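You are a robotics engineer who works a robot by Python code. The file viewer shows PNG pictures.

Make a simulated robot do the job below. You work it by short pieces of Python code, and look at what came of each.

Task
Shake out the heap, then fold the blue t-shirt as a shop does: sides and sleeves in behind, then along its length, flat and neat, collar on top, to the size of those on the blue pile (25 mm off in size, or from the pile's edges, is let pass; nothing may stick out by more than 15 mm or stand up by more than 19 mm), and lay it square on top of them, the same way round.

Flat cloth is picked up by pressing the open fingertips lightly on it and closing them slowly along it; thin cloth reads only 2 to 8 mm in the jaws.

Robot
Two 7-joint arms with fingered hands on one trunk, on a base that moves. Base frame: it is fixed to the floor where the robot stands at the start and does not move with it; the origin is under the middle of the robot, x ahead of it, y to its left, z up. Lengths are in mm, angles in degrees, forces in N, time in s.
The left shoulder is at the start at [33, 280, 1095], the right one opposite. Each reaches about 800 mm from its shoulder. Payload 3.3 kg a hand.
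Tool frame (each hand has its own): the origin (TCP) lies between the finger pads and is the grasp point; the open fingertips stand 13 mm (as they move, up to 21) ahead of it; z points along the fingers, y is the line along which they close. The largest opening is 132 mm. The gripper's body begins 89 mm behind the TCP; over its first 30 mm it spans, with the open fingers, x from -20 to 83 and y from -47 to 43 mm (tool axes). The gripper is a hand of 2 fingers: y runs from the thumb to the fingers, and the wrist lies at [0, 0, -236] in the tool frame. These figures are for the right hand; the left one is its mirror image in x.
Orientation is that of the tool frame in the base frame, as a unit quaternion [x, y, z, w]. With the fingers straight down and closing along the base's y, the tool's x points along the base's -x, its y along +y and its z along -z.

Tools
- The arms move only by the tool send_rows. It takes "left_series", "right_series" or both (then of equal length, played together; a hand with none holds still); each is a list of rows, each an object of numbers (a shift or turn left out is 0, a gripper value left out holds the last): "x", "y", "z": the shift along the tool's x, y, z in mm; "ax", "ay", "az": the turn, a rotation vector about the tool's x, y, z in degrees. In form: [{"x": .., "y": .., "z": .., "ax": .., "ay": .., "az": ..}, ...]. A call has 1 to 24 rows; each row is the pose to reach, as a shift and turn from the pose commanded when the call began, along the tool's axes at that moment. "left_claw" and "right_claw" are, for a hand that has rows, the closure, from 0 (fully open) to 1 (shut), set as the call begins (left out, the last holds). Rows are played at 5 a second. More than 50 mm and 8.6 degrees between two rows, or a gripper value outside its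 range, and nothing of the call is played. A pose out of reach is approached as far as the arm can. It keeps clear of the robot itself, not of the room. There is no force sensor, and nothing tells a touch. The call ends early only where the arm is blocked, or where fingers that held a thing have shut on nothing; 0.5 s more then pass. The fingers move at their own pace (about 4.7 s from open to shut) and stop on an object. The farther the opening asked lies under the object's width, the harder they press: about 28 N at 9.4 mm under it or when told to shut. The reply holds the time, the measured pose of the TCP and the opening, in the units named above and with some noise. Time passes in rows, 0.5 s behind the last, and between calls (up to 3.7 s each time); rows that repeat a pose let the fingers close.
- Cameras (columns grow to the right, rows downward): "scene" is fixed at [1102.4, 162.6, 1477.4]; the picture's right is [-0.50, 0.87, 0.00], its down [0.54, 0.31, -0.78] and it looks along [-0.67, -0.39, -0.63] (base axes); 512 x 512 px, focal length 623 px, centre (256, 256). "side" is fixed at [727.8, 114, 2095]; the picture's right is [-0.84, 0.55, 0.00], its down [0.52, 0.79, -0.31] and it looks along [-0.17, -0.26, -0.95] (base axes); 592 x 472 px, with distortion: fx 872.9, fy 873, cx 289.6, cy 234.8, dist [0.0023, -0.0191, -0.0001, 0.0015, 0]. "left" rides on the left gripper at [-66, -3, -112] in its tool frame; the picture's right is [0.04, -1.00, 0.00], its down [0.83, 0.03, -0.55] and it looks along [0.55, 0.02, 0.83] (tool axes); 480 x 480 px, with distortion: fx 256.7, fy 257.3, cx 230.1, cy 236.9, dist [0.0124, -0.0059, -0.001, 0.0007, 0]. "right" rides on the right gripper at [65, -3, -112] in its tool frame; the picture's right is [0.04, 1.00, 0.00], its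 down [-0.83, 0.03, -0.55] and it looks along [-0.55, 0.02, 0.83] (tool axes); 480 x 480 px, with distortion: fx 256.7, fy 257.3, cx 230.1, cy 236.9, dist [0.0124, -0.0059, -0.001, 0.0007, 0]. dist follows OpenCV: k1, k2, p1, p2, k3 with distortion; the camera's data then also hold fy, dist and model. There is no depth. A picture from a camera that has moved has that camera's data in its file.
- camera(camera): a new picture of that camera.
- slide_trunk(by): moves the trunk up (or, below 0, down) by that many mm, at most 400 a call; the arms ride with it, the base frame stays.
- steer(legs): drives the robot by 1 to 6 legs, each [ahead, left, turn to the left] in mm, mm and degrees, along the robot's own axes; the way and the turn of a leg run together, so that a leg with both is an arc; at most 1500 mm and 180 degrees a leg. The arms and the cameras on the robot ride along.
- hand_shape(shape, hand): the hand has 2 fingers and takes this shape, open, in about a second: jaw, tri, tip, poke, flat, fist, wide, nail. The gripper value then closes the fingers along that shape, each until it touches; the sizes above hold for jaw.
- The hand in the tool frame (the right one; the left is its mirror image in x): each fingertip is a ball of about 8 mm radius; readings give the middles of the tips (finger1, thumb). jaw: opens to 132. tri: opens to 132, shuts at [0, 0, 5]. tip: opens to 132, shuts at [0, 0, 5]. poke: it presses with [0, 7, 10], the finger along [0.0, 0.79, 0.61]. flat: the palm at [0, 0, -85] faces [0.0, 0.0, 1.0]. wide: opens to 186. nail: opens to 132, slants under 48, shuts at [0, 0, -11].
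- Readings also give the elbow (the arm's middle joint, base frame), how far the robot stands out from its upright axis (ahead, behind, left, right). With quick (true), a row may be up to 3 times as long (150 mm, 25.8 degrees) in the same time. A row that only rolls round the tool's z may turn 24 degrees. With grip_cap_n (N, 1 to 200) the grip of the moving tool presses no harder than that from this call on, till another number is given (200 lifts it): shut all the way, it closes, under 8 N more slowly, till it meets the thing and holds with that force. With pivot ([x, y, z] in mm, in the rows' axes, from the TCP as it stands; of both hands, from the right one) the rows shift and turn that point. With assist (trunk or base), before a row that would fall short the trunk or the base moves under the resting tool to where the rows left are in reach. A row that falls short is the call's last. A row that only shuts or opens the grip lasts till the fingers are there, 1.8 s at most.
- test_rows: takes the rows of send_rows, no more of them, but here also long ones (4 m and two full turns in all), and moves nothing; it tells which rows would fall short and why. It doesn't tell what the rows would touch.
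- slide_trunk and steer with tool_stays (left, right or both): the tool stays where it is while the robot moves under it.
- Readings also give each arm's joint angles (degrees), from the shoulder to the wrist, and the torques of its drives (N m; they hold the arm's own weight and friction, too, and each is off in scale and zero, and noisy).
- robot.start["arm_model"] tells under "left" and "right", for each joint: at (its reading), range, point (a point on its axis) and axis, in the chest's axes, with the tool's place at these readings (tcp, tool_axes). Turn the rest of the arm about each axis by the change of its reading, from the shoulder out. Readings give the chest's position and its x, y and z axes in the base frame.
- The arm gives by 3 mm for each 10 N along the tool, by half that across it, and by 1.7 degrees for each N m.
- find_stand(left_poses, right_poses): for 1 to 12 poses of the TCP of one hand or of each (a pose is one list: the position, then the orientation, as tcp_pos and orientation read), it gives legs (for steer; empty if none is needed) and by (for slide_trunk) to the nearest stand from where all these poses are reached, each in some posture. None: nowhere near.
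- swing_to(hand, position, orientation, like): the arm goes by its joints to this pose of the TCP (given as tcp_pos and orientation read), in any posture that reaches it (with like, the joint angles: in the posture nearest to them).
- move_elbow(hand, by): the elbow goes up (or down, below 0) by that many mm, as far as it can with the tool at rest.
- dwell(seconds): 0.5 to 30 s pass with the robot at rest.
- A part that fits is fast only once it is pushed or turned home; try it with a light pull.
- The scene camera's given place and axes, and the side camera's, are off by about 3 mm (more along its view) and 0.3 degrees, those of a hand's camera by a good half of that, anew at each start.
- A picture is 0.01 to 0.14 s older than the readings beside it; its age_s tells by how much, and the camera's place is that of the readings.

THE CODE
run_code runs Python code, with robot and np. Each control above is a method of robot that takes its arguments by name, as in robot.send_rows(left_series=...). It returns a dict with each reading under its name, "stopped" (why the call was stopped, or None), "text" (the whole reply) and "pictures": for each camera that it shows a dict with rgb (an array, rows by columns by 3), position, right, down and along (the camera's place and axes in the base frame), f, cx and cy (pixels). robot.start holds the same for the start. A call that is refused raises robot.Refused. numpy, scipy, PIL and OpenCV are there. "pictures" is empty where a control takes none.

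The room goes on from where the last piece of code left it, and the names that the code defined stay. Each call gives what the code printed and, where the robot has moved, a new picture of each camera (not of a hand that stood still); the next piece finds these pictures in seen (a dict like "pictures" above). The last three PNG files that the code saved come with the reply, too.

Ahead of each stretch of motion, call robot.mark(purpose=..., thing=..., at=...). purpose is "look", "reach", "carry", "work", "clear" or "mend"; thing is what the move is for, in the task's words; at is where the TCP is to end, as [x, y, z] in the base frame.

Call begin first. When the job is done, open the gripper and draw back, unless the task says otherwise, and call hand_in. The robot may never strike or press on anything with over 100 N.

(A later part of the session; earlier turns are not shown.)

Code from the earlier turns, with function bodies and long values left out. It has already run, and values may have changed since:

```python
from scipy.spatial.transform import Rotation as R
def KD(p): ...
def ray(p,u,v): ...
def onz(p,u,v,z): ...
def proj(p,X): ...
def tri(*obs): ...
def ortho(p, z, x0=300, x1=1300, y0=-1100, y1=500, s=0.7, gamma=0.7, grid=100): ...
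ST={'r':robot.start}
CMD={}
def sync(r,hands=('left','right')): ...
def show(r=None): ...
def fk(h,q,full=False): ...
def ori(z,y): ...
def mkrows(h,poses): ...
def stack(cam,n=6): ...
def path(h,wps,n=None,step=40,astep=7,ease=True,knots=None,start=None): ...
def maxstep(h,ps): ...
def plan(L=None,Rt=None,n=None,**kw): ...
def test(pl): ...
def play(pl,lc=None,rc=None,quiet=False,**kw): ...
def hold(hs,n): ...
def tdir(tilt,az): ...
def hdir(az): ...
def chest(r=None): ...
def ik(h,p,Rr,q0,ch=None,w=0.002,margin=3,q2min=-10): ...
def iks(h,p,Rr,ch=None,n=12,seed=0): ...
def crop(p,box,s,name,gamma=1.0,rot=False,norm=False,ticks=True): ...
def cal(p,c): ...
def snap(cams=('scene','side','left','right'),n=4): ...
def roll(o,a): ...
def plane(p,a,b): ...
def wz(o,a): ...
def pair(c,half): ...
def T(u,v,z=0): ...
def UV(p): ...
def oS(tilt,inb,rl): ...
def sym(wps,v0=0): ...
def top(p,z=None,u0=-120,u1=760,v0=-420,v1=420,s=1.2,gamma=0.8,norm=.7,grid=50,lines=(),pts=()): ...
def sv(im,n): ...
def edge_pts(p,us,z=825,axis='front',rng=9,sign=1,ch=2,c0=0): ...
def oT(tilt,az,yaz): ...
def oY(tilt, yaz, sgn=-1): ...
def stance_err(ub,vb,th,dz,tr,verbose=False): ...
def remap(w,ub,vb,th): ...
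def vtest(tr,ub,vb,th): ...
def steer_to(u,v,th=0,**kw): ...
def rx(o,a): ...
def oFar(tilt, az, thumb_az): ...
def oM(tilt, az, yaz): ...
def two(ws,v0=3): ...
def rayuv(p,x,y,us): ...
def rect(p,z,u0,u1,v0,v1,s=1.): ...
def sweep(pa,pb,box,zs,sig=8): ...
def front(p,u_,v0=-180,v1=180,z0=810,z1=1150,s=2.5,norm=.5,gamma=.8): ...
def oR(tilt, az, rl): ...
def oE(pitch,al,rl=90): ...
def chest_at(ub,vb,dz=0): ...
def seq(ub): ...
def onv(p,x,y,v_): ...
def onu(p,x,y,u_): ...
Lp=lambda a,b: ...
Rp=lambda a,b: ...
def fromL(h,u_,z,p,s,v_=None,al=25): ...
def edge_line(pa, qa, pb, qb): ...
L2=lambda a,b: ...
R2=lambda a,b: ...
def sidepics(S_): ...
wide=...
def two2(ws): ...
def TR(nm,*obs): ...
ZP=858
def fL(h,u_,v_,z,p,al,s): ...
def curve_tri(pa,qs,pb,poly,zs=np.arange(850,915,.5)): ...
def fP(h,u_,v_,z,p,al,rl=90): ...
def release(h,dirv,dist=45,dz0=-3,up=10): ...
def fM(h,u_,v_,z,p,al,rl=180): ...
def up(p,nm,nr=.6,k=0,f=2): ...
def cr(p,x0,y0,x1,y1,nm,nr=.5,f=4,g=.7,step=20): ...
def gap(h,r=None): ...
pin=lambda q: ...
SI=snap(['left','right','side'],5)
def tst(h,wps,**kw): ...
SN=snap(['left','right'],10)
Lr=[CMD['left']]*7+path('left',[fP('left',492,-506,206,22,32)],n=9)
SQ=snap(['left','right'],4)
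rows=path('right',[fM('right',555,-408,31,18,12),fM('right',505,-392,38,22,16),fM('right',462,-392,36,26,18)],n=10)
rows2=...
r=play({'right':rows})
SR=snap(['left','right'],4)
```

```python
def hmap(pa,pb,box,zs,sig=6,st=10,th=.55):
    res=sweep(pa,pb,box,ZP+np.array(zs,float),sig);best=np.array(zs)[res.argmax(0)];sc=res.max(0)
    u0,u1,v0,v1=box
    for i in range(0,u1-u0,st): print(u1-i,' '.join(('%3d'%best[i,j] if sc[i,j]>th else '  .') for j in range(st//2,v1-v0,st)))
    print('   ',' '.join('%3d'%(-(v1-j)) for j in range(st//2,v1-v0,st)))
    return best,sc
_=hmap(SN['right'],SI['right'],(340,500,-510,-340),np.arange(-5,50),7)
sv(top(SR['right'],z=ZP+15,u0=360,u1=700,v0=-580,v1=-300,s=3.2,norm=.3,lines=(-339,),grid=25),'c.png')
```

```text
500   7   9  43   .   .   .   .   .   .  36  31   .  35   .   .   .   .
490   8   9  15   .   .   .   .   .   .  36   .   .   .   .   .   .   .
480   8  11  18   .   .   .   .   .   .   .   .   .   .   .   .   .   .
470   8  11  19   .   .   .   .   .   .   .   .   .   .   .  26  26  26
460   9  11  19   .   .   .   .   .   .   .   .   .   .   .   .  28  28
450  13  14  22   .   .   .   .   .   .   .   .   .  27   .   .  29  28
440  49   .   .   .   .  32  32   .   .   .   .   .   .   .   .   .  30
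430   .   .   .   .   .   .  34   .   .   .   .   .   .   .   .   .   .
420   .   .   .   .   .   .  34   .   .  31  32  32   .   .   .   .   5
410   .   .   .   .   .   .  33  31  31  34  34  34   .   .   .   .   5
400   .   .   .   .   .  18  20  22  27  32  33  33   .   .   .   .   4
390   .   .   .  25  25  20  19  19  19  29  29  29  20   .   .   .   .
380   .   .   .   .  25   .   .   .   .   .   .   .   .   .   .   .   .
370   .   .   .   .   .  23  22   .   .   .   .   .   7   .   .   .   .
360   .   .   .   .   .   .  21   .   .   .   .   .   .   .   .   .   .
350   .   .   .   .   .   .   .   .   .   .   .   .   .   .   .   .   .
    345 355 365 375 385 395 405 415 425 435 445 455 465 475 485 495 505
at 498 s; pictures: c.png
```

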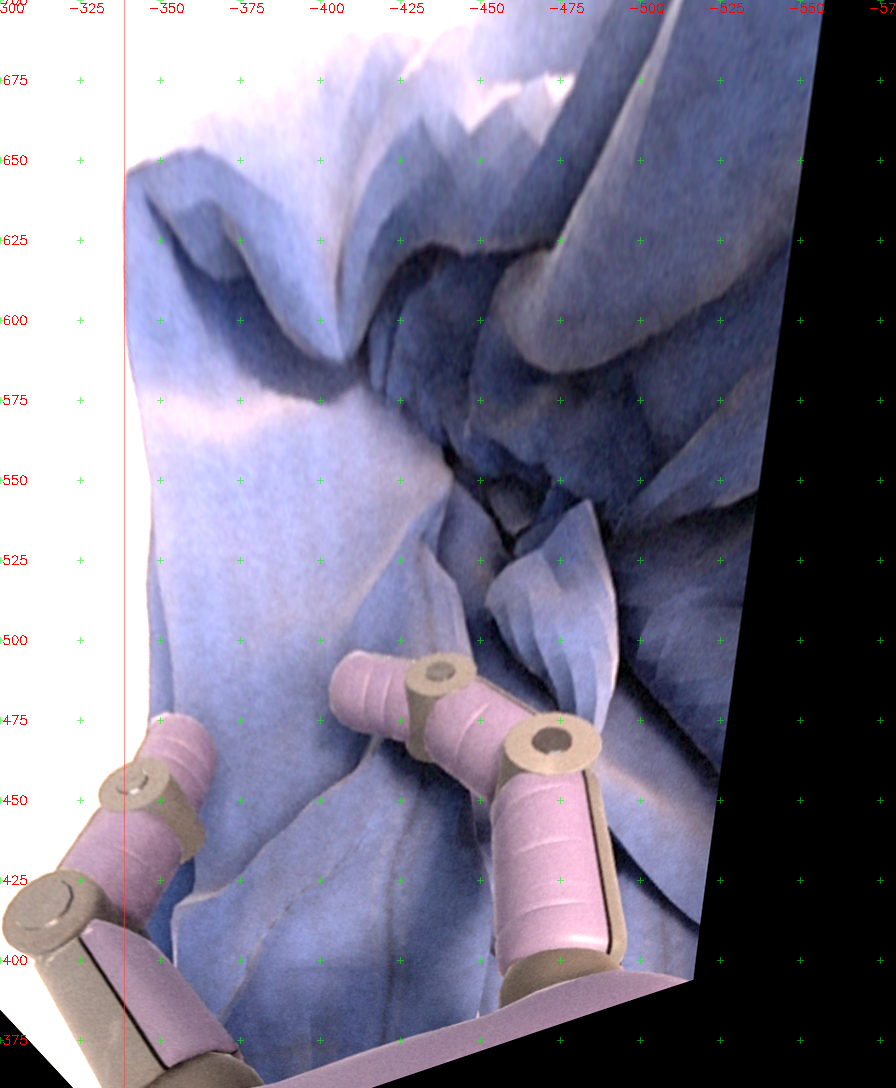

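```python
rows2=path('right',[fM('right',468,-389,24,27,18),fM('right',445,-390,21.5,27,18),fM('right',395,-393,20,28,18),fM('right',348,-394,19,29,18),fM('right',325,-402,42,30,18)],n=16,knots=[.14,.28,.55,.82,1])
r=test({'right':rows2});assert 'every row' in r['text'],r['text']
robot.mark(purpose='mend',thing='blue t-shirt hem',at=[float(x) for x in rows2[-1][0]])
r=play({'right':rows2});gap('left')
SS=snap(['right','side'],4)
up(SS['right'],'b.png',.45);print(UV(SS['right']['position']));cr(SS['side'],0,90,110,270,'c.png',.45,6)
```

```text
TEST 16 rows: every row is in reach
right fingertips at the last pose, as now bent (base frame): [[768.0, -554.0, 900.0], [756.0, -508.0, 900.0]]
t 501.8 stopped None base [296.9, -563.9, -3.4] chest [313.4, -562.2, 1096.8] [0.9963, -0.056, -0.0659]
  left [917.4, -643.0, 1066.5] z [ 0.75 -0.54 -0.38] y [-0.3   0.22 -0.93] w 0.0 q [120.0, 6.7, -109.0, 80.8, -29.7, -20.5, -46.1] elb [610.0, -291.0, 1219.0]
  right [758.4, -531.5, 902.1] z [ 0.84  0.22 -0.5 ] y [ 0.25 -0.97 -0.  ] w 31.9 q [47.7, -10.0, -49.3, 106.2, -70.1, -97.5, -163.9] elb [527.0, -783.0, 906.0]
  err right [ 0.5  1.2 -0.4] 0.2
left_fingertips [[0.1, 7.7, 6.0], [-0.3, -4.0, 3.8]]
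[ 260.21547456 -418.48672312 1014.        ]
at 505 s; pictures: scene, right, side, b.png, c.png
```

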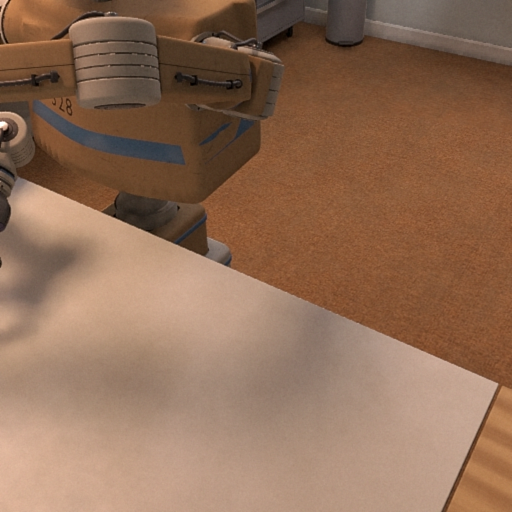

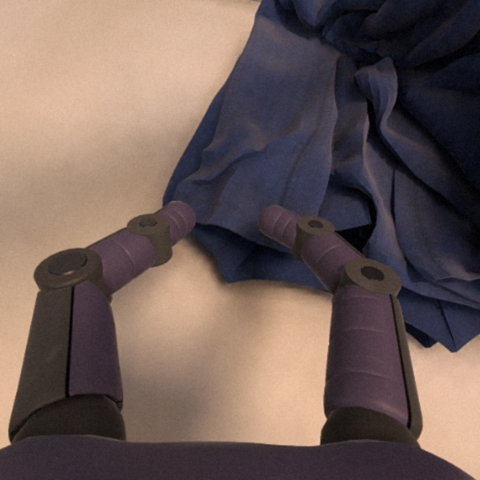

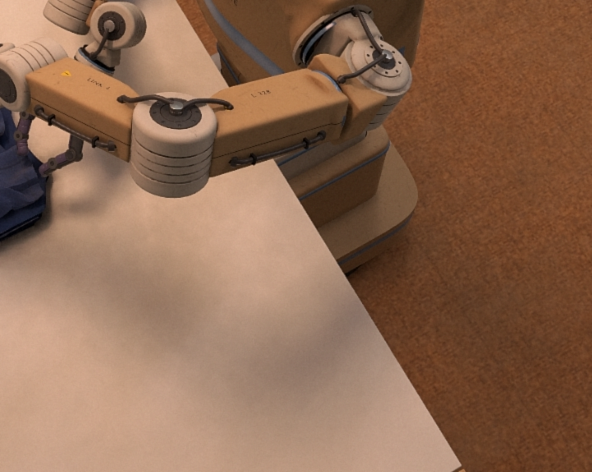

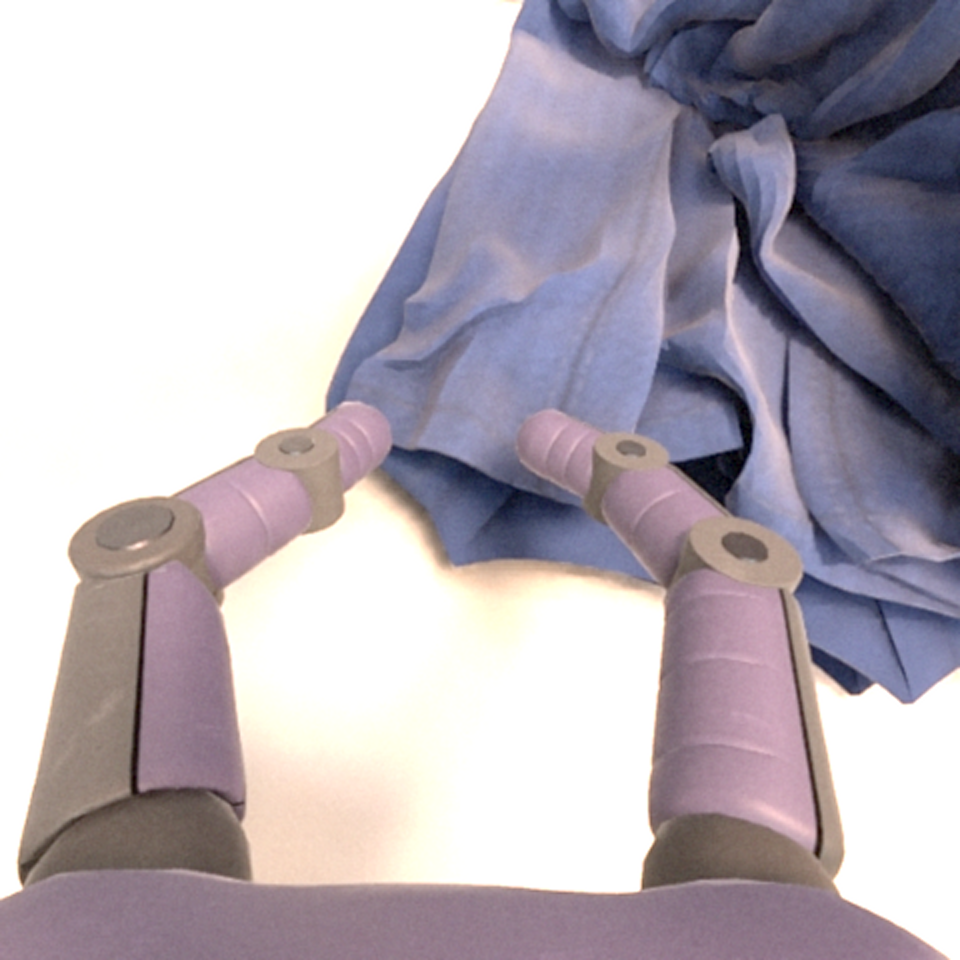

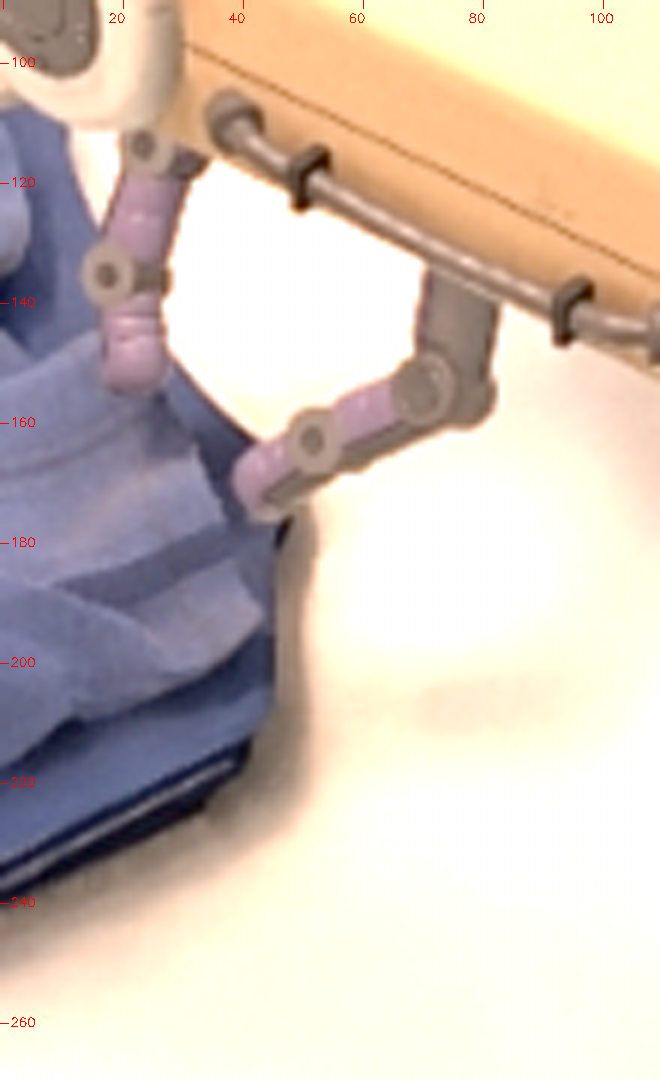

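```python
sv(top(SS['right'],z=ZP+20,u0=300,u1=640,v0=-580,v1=-320,s=3.4,norm=.33,lines=(-339,),grid=25),'c.png')
cr(SS['right'],290,20,480,300,'a.png',.3,4,g=.9);cr(SR['right'],290,100,480,380,'b.png',.28,4,g=.9)
TR('tipA',(SS['right'],389,57),(SR['right'],397,183));TR('tipB',(SS['right'],354,77),(SR['right'],344,204));TR('tipC',(SS['right'],384,126),(SR['right'],405,275))
_=hmap(SS['right'],SR['right'],(400,600,-530,-400),np.arange(0,70),5)
```

```text
tipA [ 517. -471.   36.] [1.0, 1.0]
tipB [ 506. -450.   21.] [0.1, 0.1]
tipC [ 476. -489.    8.] [3.6, 3.6]
600  30   .  31  35   .   .  19  20   .   .   .  31  29
590   1   .  32   .   .   .   .   .   .   .   .   .   .
580   1   0  33  33   4  28   .   .   .  18   .  13  13
570   6   3  34  35  41  34   .   .   .  22   .  15   3
560  10   8   8  32  42  42   .   .   .  26  12   4  31
550   .  13  12  37  45  46  40  34   0   0   0   .   8
540   .   .  59   .  63   .  25  45   6   6   3   .  10
530   .   .   .   .  64  62   .  16  14  14   8   .  12
520   .   .   .  42  66   .   .  24  23  19  15  15   0
510  17   .   .   .  50  29  30  30  32  25  21  17   3
500  69   .   .  43  44  21  31  32  35  29  24  12   7
490  69   .   .   .  24  20  35  36  36  31  14  13  12
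480  69   .   .   .   .  22  41  38  38  15  16  14   .
470   .   .   .   .   .  19  47  44  44  16  16  15   .
460   .   .   .   .   .   .  52  52   .  17  16  11   5
450   .  64   8   .  68  67  63   .   .  18  16  13  12
440   .   .   .   .   .   6   .   6   0  10  11  14  11
430   .  10   .   .   .   .   .   8   .  11  12  13   .
420   .  16   .   .   .   .   .  14   0  13  13   .   .
410   .   0   .   .   .   .   .   4   1   .  12   .   .
    405 415 425 435 445 455 465 475 485 495 505 515 525
at 505 s; pictures: c.png, a.png, b.png
```

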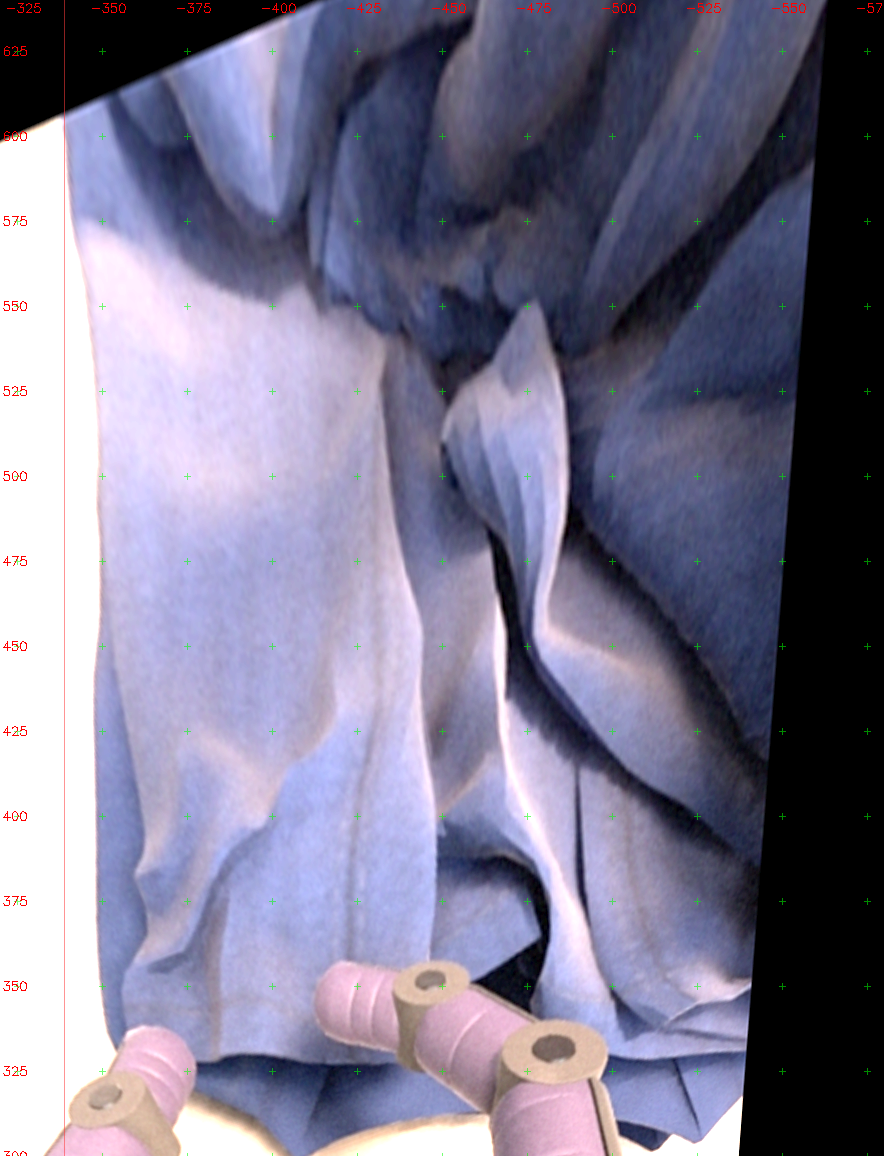

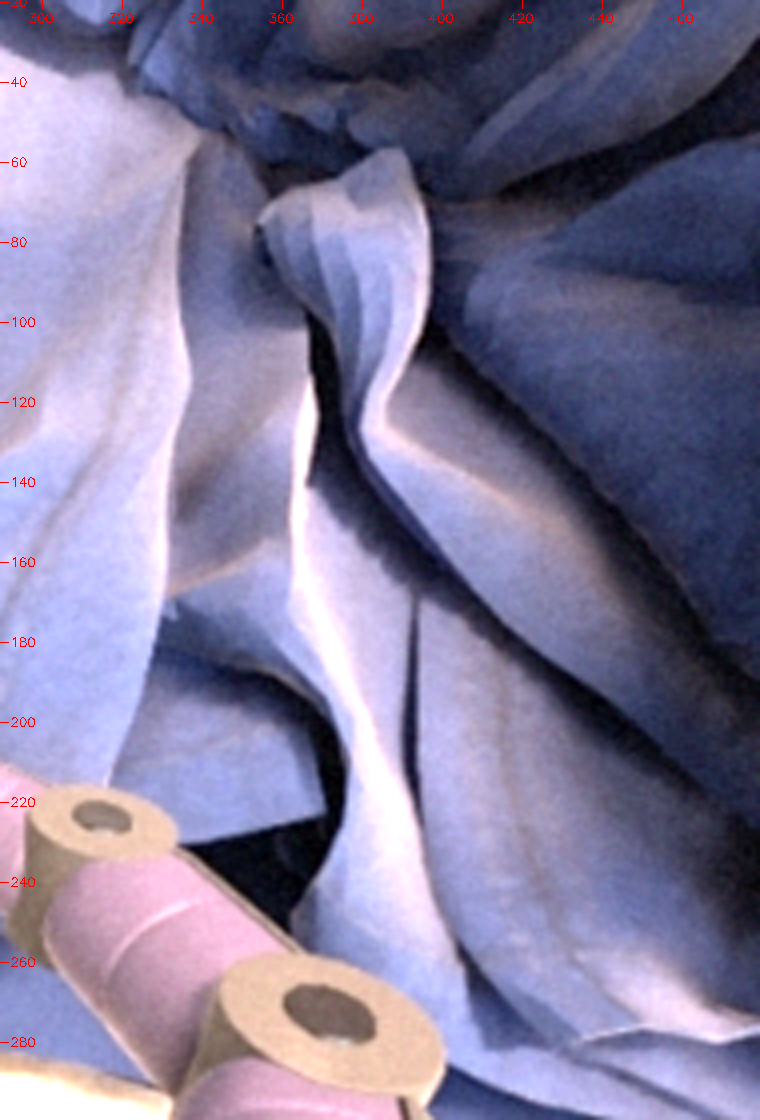

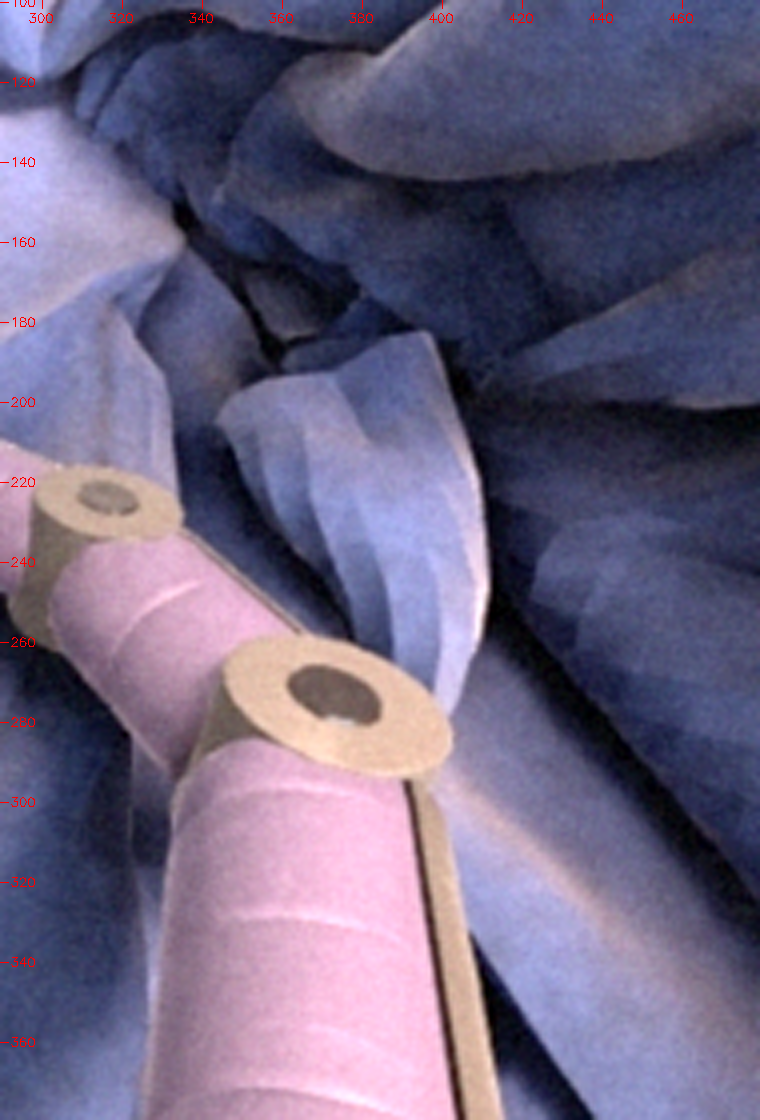

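```python
robot.mark(purpose='clear',thing='blue t-shirt',at=[float(x) for x in fM('right',285,-545,120,40,18)[0]])
r=robot.move_elbow(hand='right',by=250);ST['r']=r
print(r['text'][:200]);show()
print((np.array(r['right_tcp_pos'])-CMD['right'][0]).round(1))
```

```text
t: 505.9
left_tcp_pos: [917.4, -643.0, 1066.2]
left_orientation: [-0.379, 0.738, -0.497, 0.256]
left_grip_width: 0.0
left_shape: jaw
left_fingertips: [[0.1, 7.7, 6.0], [-0.3, -4.0, 3.8]]
left_joint an
t 505.9 stopped None base [296.9, -563.9, -3.4] chest [313.4, -562.1, 1096.9] [0.9963, -0.056, -0.0659]
  left [917.4, -643.0, 1066.2] z [ 0.75 -0.54 -0.38] y [-0.3   0.22 -0.93] w 0.0 q [120.0, 6.7, -109.1, 80.8, -29.7, -20.5, -46.1] elb [610.0, -291.0, 1219.0]
  right [758.3, -531.3, 901.9] z [ 0.84  0.22 -0.5 ] y [ 0.25 -0.97 -0.  ] w 31.9 q [47.8, -9.9, -49.5, 106.2, -70.1, -97.5, -163.5] elb [527.0, -784.0, 907.0]
[ 0.4  1.4 -0.6]
at 506 s; pictures: scene, side
```

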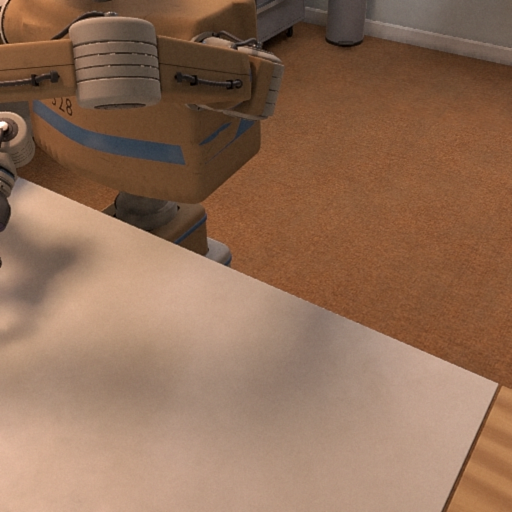

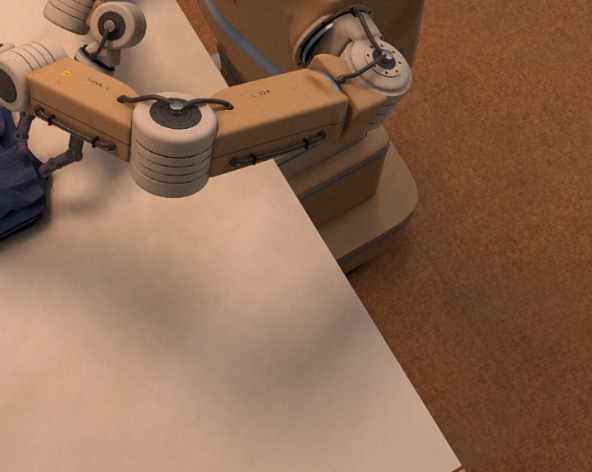

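```python
rows=path('right',[fM('right',330,-415,80,29,22),fM('right',330,-460,105,28,26)],n=5,ease=False)
r=test({'right':rows});assert 'every row' in r['text'],r['text']
r=play({'right':rows})
```

```text
TEST 5 rows: right hand would fall short: row 2, 3, 4, 5 (row 2: the arm would meet the robot's body; short by 17.0 mm and 2.0 degrees; another posture of the arm reaches the last pose; with assist the robot looks for a place from which the rows are in reach)
right fingertips at the last pose, as now bent (base frame): [[772.0, -610.0, 963.0], [754.0, -567.0, 963.0]]
Traceback (most recent call last):
  File "code201", line 2, in <module>
    r=test({'right':rows});assert 'every row' in r['text'],r['text']
                                  ^^^^^^^^^^^^^^^^^^^^^^^^
AssertionError: right hand would fall short: row 2, 3, 4, 5 (row 2: the arm would meet the robot's body; short by 17.0 mm and 2.0 degrees; another posture of the arm reaches the last pose; with assist the robot looks for a place from which the rows are in reach)
right fingertips at the last pose, as now bent (base frame): [[772.0, -610.0, 963.0], [754.0, -567.0, 963.0]]
at 506 s; pictures: scene, side
```

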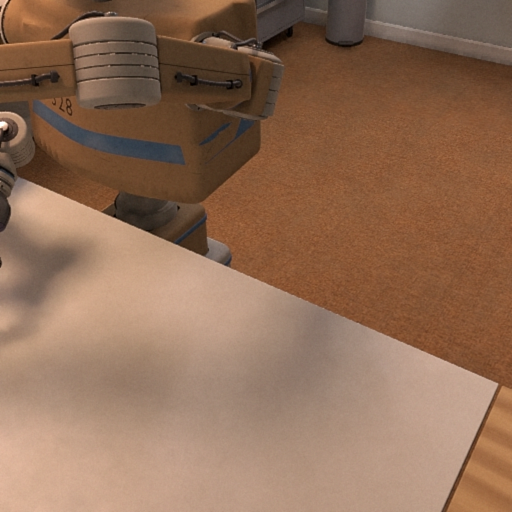

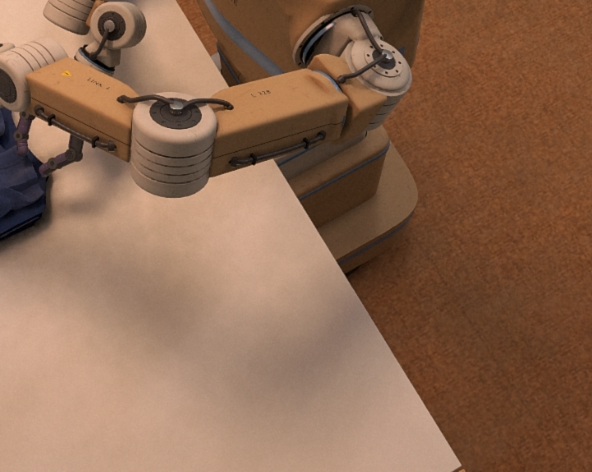

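```python
from scipy.optimize import least_squares
AM=robot.start['arm_model']
def fkm(h,q,r=None):
    r=r or ST['r'];m=AM[h];C=np.array(r['chest axes']).T;c=np.array(r['chest position'])
    Rm=np.eye(3);t=np.zeros(3);pts=[]
    for i in range(7):
        p=Rm@np.array(m['point'][i])+t;a=Rm@np.array(m['axis'][i]);pts.append(p)
        Q=R.from_rotvec(a/np.linalg.norm(a)*np.radians(q[i]-m['at'][i])).as_matrix()
        Rm=Q@Rm;t=Q@(t-p)+p
    return C@(Rm@np.array(m['tcp'])+t)+c,C@Rm@np.array(m['tool_axes']).T,[C@p+c for p in pts]
q0=np.array(ST['r']['right_joint angles']);p,M,pts=fkm('right',q0)
print(p.round(),ST['r']['right_tcp_pos'],np.degrees((R.from_matrix(M).inv()*CMD['right'][1]).magnitude()),[UV(x).round().tolist() for x in pts])
def ikm(h,pose,q,q3=None,idx=2):
    def f(x):
        p,M,_=fkm(h,x);e=np.r_[p-pose[0],200*(R.from_matrix(M)*pose[1].inv()).as_rotvec()]
        return np.r_[e,(x[idx]-q3)*2] if q3 is not None else np.r_[e,.02*(x-q)]
    s=least_squares(f,q);return s.x,np.linalg.norm(s.fun[:6])
for pose,nm in ((CMD['right'],'now'),(fM('right',340,-430,60,26,40),'al40'),(fM('right',370,-430,60,24,30),'fw')):
    q,_=ikm('right',pose,q0);print(nm)
    for q3 in np.arange(-40,-135,-12):
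        q,e=ikm('right',pose,q,q3);print('  ',q.round(),round(e,1),UV(fkm('right',q)[2][3]).round())
```

```text
[ 756. -531.  904.] [758.3, -531.3, 901.9] 0.1023100704066636 [[-103.0, -673.0, 1097.0], [-102.0, -739.0, 1097.0], [-42.0, -724.0, 1035.0], [108.0, -667.0, 907.0], [162.0, -523.0, 1034.0], [124.0, -465.0, 1022.0], [169.0, -450.0, 994.0]]
now
   [  44.  -17.  -40.  102.  -94. -102. -151.] 0.0 [  91. -635.  904.]
   [  49.   -7.  -52.  107.  -63.  -96. -167.] 0.0 [ 113. -678.  908.]
   [  53.   -1.  -64.  110.  -30.  -94. -187.] 0.0 [ 127. -709.  917.]
   [  58.    2.  -76.  111.    2.  -93. -205.] 0.0 [ 139. -722.  933.]
   [  64.    2.  -88.  110.   33.  -94. -223.] 0.0 [ 152. -718.  953.]
   [  71.   -2. -100.  107.   66.  -96. -243.] 0.0 [ 163. -698.  980.]
   [  80.   -9. -112.  102.   95. -103. -257.] 0.0 [ 170. -668. 1018.]
   [  89.  -15. -124.   97.  114. -112. -260.] 0.0 [ 171. -640. 1060.]
al40
   [  47.   10.  -40.  117.  -60.  -62. -187.] 0.0 [ 113. -770.  901.]
   [  56.   16.  -52.  117.  -54.  -59. -178.] 0.0 [ 136. -798.  937.]
   [  66.   20.  -64.  118.  -48.  -56. -170.] 0.0 [ 153. -816.  976.]
   [  75.   23.  -76.  118.  -42.  -54. -163.] 0.0 [ 166. -826. 1017.]
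   [  85.   23.  -88.  118.  -36.  -52. -156.] 0.0 [ 174. -827. 1058.]
   [  95.   22. -100.  119.  -30.  -51. -150.] 0.0 [ 179. -821. 1101.]
   [ 105.   19. -112.  119.  -23.  -49. -143.] 0.0 [ 179. -807. 1144.]
   [ 115.   13. -124.  119.  -15.  -48. -136.] 0.0 [ 173. -782. 1187.]
fw
   [  25.  -12.  -40.  113.   26.  -70. -286.] 0.0 [  19. -660.  843.]
   [  46.   10.  -52.  113.  -22.  -71. -211.] 0.0 [ 108. -767.  895.]
   [  61.   15.  -64.  113.  -35.  -68. -181.] 0.0 [ 147. -791.  953.]
   [  73.   17.  -76.  112.  -40.  -65. -163.] 0.0 [ 169. -798. 1004.]
   [  85.   17.  -88.  112.  -40.  -62. -150.] 0.0 [ 182. -795. 1054.]
   [  96.   15. -100.  112.  -38.  -59. -137.] 0.0 [ 187. -784. 1103.]
   [ 106.   10. -112.  113.  -35.  -56. -125.] 0.0 [ 184. -763. 1151.]
   [ 117.    3. -124.  113.  -30.  -54. -114.] 0.0 [ 173. -731. 1197.]
at 506 s; pictures: none, as the robot has not moved
```

```python
def est(h,rows,q=None):
    q=np.array(ST['r'][h+'_joint angles']) if q is None else q;out=[]
    for ps in rows:
        q,e=ikm(h,ps,q);out.append((q.round().tolist(),UV(fkm(h,q)[2][3]).round().tolist()))
    return out
for tgt in [(345,-420,55,28,30,160),(360,-430,60,28,34,160),(340,-445,62,30,30,150)]:
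    rows=path('right',[fM('right',*tgt[:5],rl=tgt[5])],n=5)
    r=test({'right':rows});print(tgt,est('right',rows)[-1])
```

```text
TEST 5 rows: every row is in reach
right fingertips at the last pose, as now bent (base frame): [[787.0, -571.0, 906.0], [774.0, -528.0, 921.0]]
(345, -420, 55, 28, 30, 160) ([51.0, 4.0, -47.0, 113.0, -62.0, -76.0, -156.0], [125.0, -737.0, 913.0])
TEST 5 rows: every row is in reach
right fingertips at the last pose, as now bent (base frame): [[803.0, -581.0, 911.0], [787.0, -540.0, 926.0]]
(360, -430, 60, 28, 34, 160) ([50.0, 6.0, -41.0, 112.0, -62.0, -69.0, -163.0], [123.0, -749.0, 910.0])
TEST 5 rows: right hand would fall short: row 4, 5 (row 4: the arm would meet the robot's body; short by 6.0 mm and 3.0 degrees; another posture of the arm reaches the last pose; with assist the robot looks for a place from which the rows are in reach)
right fingertips at the last pose, as now bent (base frame): [[778.0, -595.0, 910.0], [770.0, -554.0, 931.0]]
(340, -445, 62, 30, 30, 150) ([31.0, -15.0, -18.0, 117.0, -70.0, -86.0, -177.0], [51.0, -655.0, 863.0])
at 506 s; pictures: scene, side
```

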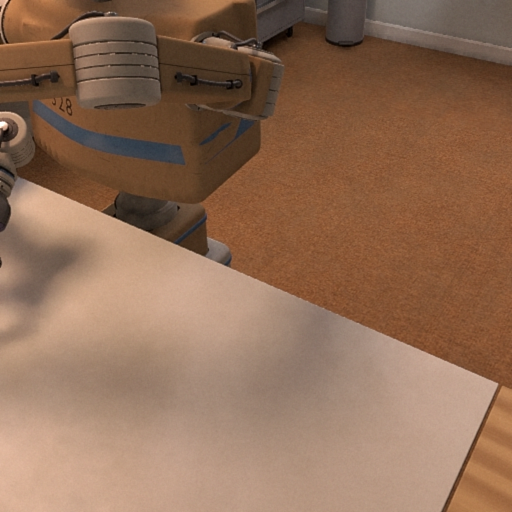

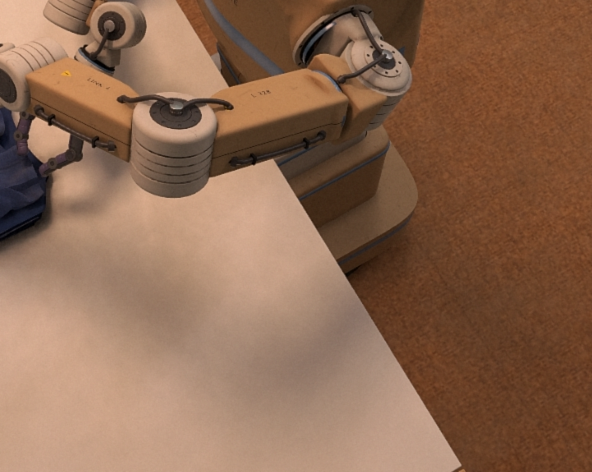

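```python
rows=path('right',[fM('right',345,-420,55,28,30,rl=160)],n=5)
r=play({'right':rows})
r=robot.move_elbow(hand='right',by=250);ST['r']=r;show()
print((np.array(r['right_tcp_pos'])-CMD['right'][0]).round(1))
```

```text
t 507.3 stopped None base [296.9, -563.9, -3.4] chest [313.6, -562.7, 1096.9] [0.9962, -0.0559, -0.0661]
  left [917.5, -643.5, 1066.2] z [ 0.75 -0.54 -0.38] y [-0.31  0.22 -0.93] w 0.0 q [120.0, 6.7, -109.0, 80.9, -29.7, -20.5, -46.1] elb [610.0, -291.0, 1219.0]
  right [777.5, -552.3, 914.7] z [ 0.79  0.39 -0.47] y [ 0.27 -0.91 -0.3 ] w 31.9 q [52.6, 3.5, -48.0, 112.8, -65.3, -76.7, -151.1] elb [546.0, -853.0, 919.0]
  err right [ 0.5  0.5 -0.6] 0.3
t 509.2 stopped None base [296.9, -564.0, -3.4] chest [313.7, -562.5, 1096.5] [0.9962, -0.056, -0.0664]
  left [917.6, -643.4, 1065.9] z [ 0.75 -0.54 -0.38] y [-0.31  0.22 -0.93] w 0.0 q [120.0, 6.7, -109.0, 80.9, -29.7, -20.5, -46.1] elb [610.0, -291.0, 1218.0]
  right [778.0, -552.7, 915.0] z [ 0.79  0.39 -0.47] y [ 0.27 -0.91 -0.3 ] w 31.9 q [110.0, 3.7, -109.6, 114.2, -51.1, -53.3, -87.4] elb [595.9, -851.0, 1170.0]
[ 1.   0.1 -0.3]
at 510 s; pictures: scene, right, side
```

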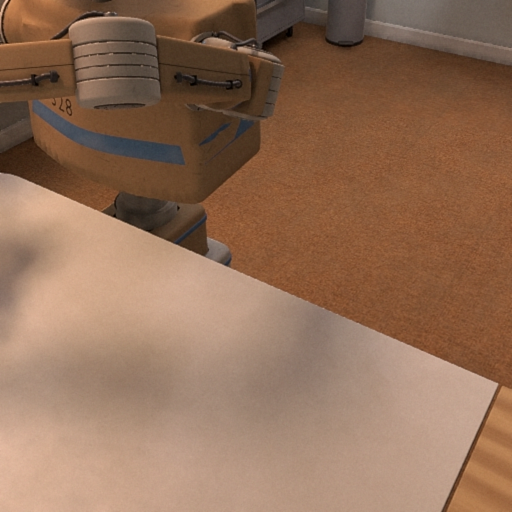

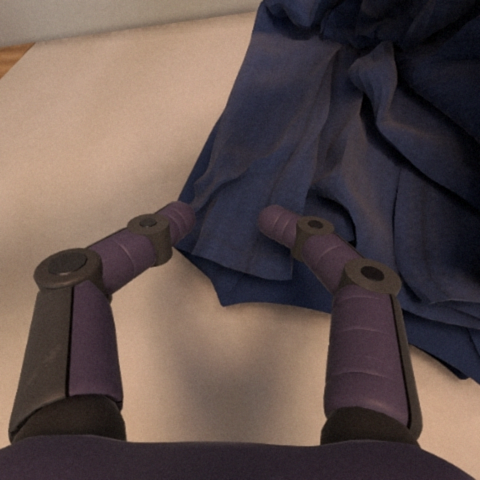

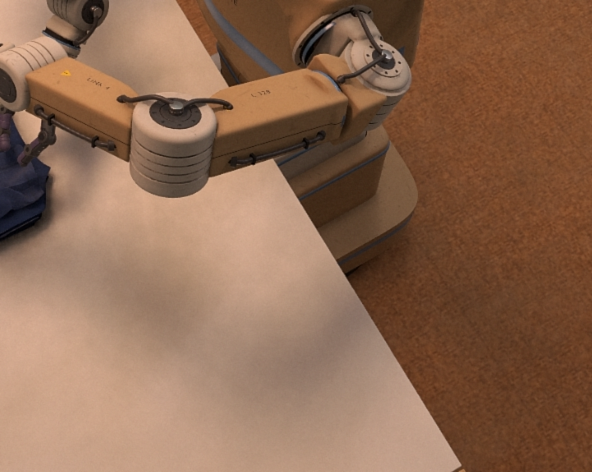

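```python
Rt=[fM('right',322,-470,85,32,28,rl=170),fM('right',315,-545,115,42,24,rl=180)]
pr=path('right',Rt,step=35)
r=test({'right':pr});print(est('right',pr)[-1])
LW=[fP('left',452,-484,200,25,30),fP('left',412,-452,178,29,27),fP('left',368,-398,128,36,22),fP('left',341,-358,70,43,17),fP('left',336,-351,36,46,15)]
pl_=path('left',LW,n=20)
for a in pl_[::2]:
    A=pin(a);print(A.round(0),round(np.linalg.norm(A-[352,-602,28])),round(np.linalg.norm(A-[640,-340,22])))
r=test({'left':pl_,'right':[pr[min(i,len(pr)-1)] for i in range(20)]})
```

```text
TEST 7 rows: every row is in reach
right fingertips at the last pose, as now bent (base frame): [[751.0, -694.0, 973.0], [734.0, -651.0, 973.0]]
([129.0, 23.0, -104.0, 130.0, -64.0, -23.0, -95.0], [130.0, -825.0, 1253.0])
[ 486. -503.  206.] 244 290
[ 461. -489.  202.] 234 295
[ 435. -472.  193.] 226 298
[ 413. -453.  179.] 221 298
[ 394. -433.  162.] 220 298
[ 378. -412.  143.] 224 297
[ 364. -392.  121.] 230 298
[ 351. -372.   97.] 240 301
[ 341. -358.   70.] 248 303
[ 337. -352.   43.] 251 304
TEST 20 rows: every row is in reach
left fingertips at the last pose, as now bent (base frame): [[772.0, -480.0, 889.0], [778.0, -482.0, 898.0]]
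right fingertips at the last pose, as now bent (base frame): [[751.0, -694.0, 973.0], [734.0, -651.0, 973.0]]
at 510 s; pictures: scene, side
```

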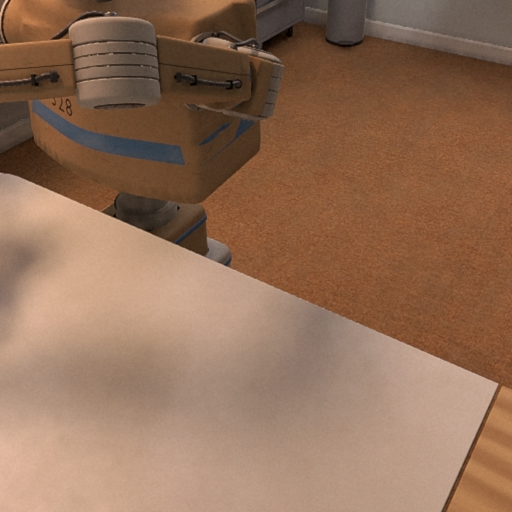

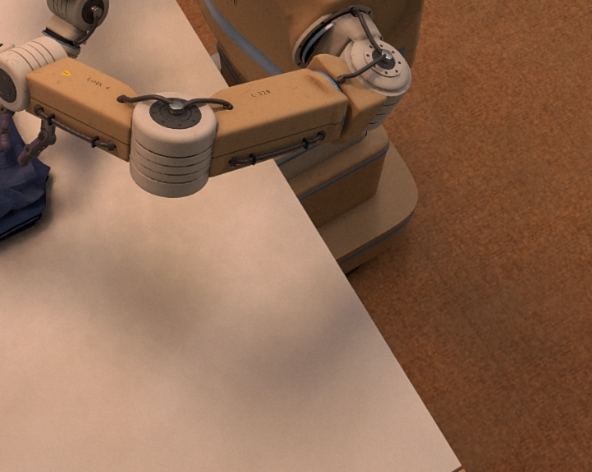

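```python
PLL=pl_
Lr=[CMD['left']]*2+PLL[:8]
Rr=path('right',Rt,n=10)
r=test({'left':Lr,'right':Rr});assert 'every row' in r['text']
robot.mark(purpose='mend',thing='blue t-shirt',at=[float(x) for x in PLL[-1][0]])
r=play({'left':Lr,'right':Rr});gap('left')
ST1=snap(['left','right'],4)
wide(ST1);up(ST1['right'],'b.png',.5)
```

```text
TEST 10 rows: every row is in reach
left fingertips at the last pose, as now bent (base frame): [[835.0, -576.0, 1023.0], [838.0, -578.0, 1034.0]]
right fingertips at the last pose, as now bent (base frame): [[751.0, -694.0, 973.0], [734.0, -651.0, 973.0]]
t 512.1 stopped None base [296.9, -563.9, -3.4] chest [313.0, -562.7, 1097.5] [0.9963, -0.056, -0.0653]
  left [833.2, -574.9, 1032.2] z [ 0.75 -0.43 -0.5 ] y [-0.43  0.25 -0.87] w 0.0 q [126.1, 15.2, -105.3, 108.3, -50.7, -28.1, -23.9] elb [594.0, -248.0, 1246.0]
  right [739.2, -674.5, 976.2] z [ 0.69  0.26 -0.67] y [ 0.35 -0.94  0.  ] w 31.9 q [128.8, 22.3, -103.2, 130.5, -65.2, -22.9, -94.6] elb [540.0, -941.0, 1253.0]
  err left [-0.1  0.   0.3] 0.2
  err right [-0.5  0.5 -0.1] 0.2
left_fingertips [[0.1, 7.7, 6.0], [-0.3, -4.0, 3.8]]
at 518 s; pictures: scene, right, left, side, a.png, b.png
```

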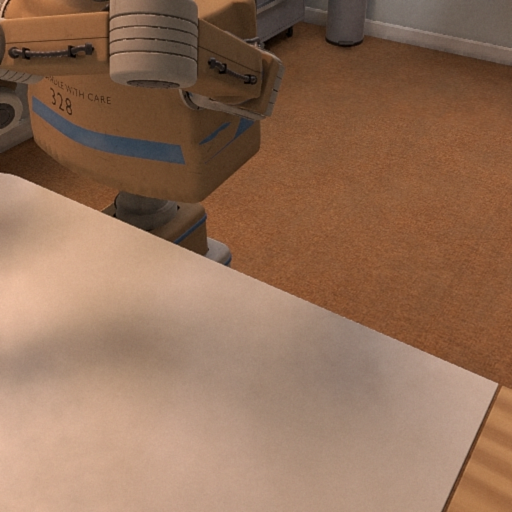

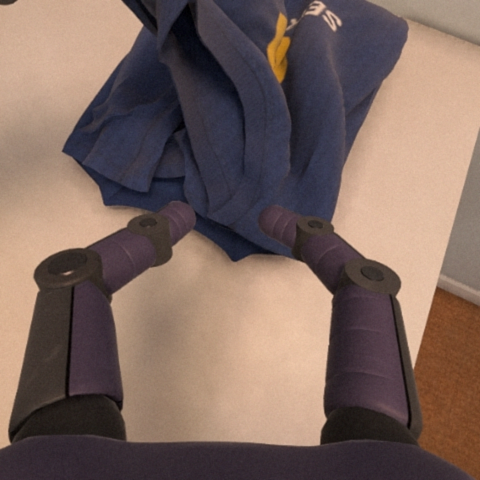

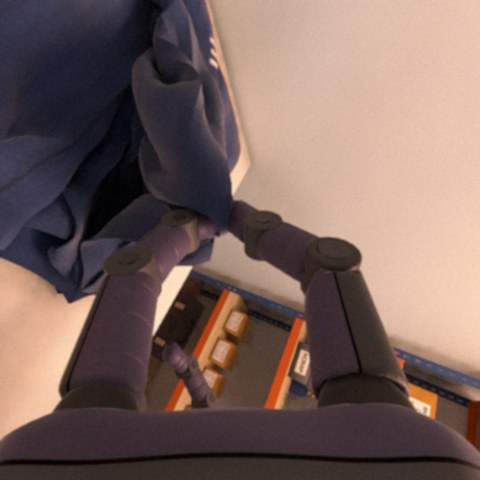

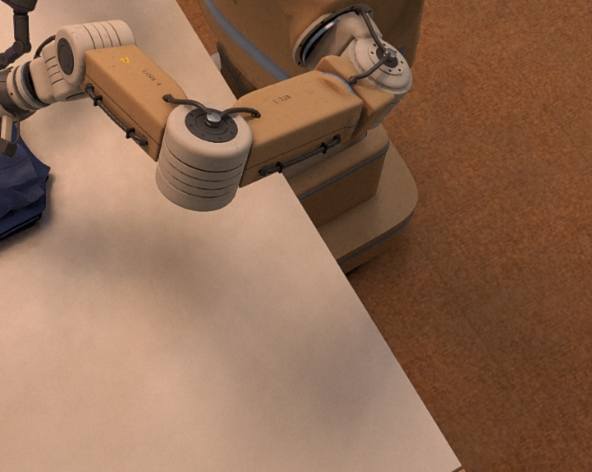

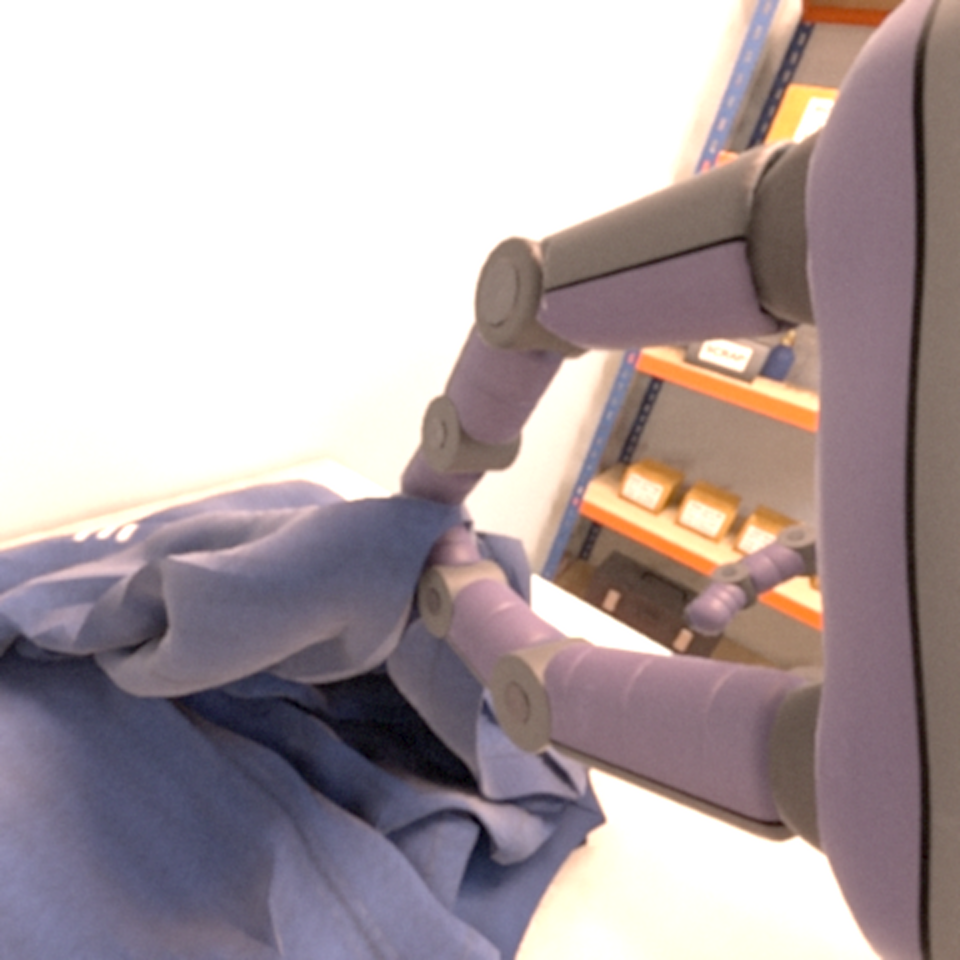

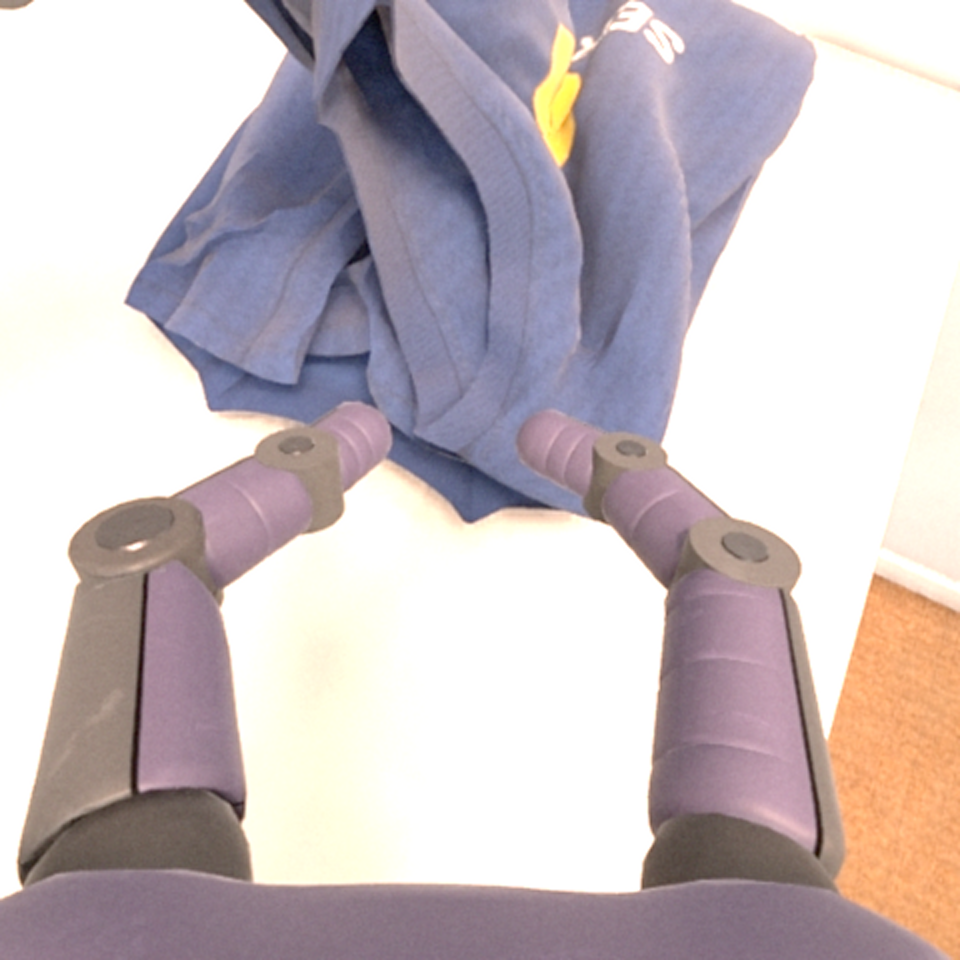

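```python
pl=plan(L=[fP('left',378,-405,158,33,22),fP('left',352,-358,112,39,16)],n=8)
for a in pl['left'][::2]:
    A=pin(a);print(A.round(0),round(np.linalg.norm(A-[352,-602,28])),round(np.linalg.norm(A-[640,-340,22])))
r=test(pl);assert 'every row' in r['text']
r=play(pl);gap('left')
ST2=snap(['left','right'],4)
wide(ST2);up(ST2['right'],'b.png',.5)
```

```text
[ 399. -437.  170.] 223 299
[ 381. -410.  161.] 235 302
[ 366. -384.  143.] 247 303
[ 354. -362.  118.] 256 303
TEST 8 rows: every row is in reach
left fingertips at the last pose, as now bent (base frame): [[788.0, -488.0, 965.0], [793.0, -490.0, 974.0]]
t 521.3 stopped None base [296.9, -563.9, -3.4] chest [312.9, -562.6, 1097.2] [0.9963, -0.056, -0.0653]
  left [787.4, -487.7, 973.2] z [ 0.74 -0.26 -0.63] y [-0.59  0.22 -0.78] w 0.0 q [128.6, 19.2, -108.8, 125.1, -64.8, -28.1, -1.2] elb [585.0, -227.0, 1253.0]
  right [739.4, -674.4, 976.2] z [ 0.69  0.26 -0.67] y [ 0.35 -0.94  0.  ] w 31.9 q [128.8, 22.3, -103.2, 130.5, -65.2, -22.9, -94.6] elb [540.0, -941.0, 1253.0]
  err left [-0.   0.1 -0.6] 0.4
left_fingertips [[0.1, 7.7, 6.0], [-0.3, -4.0, 3.8]]
at 523 s; pictures: scene, left, side, a.png, b.png
```

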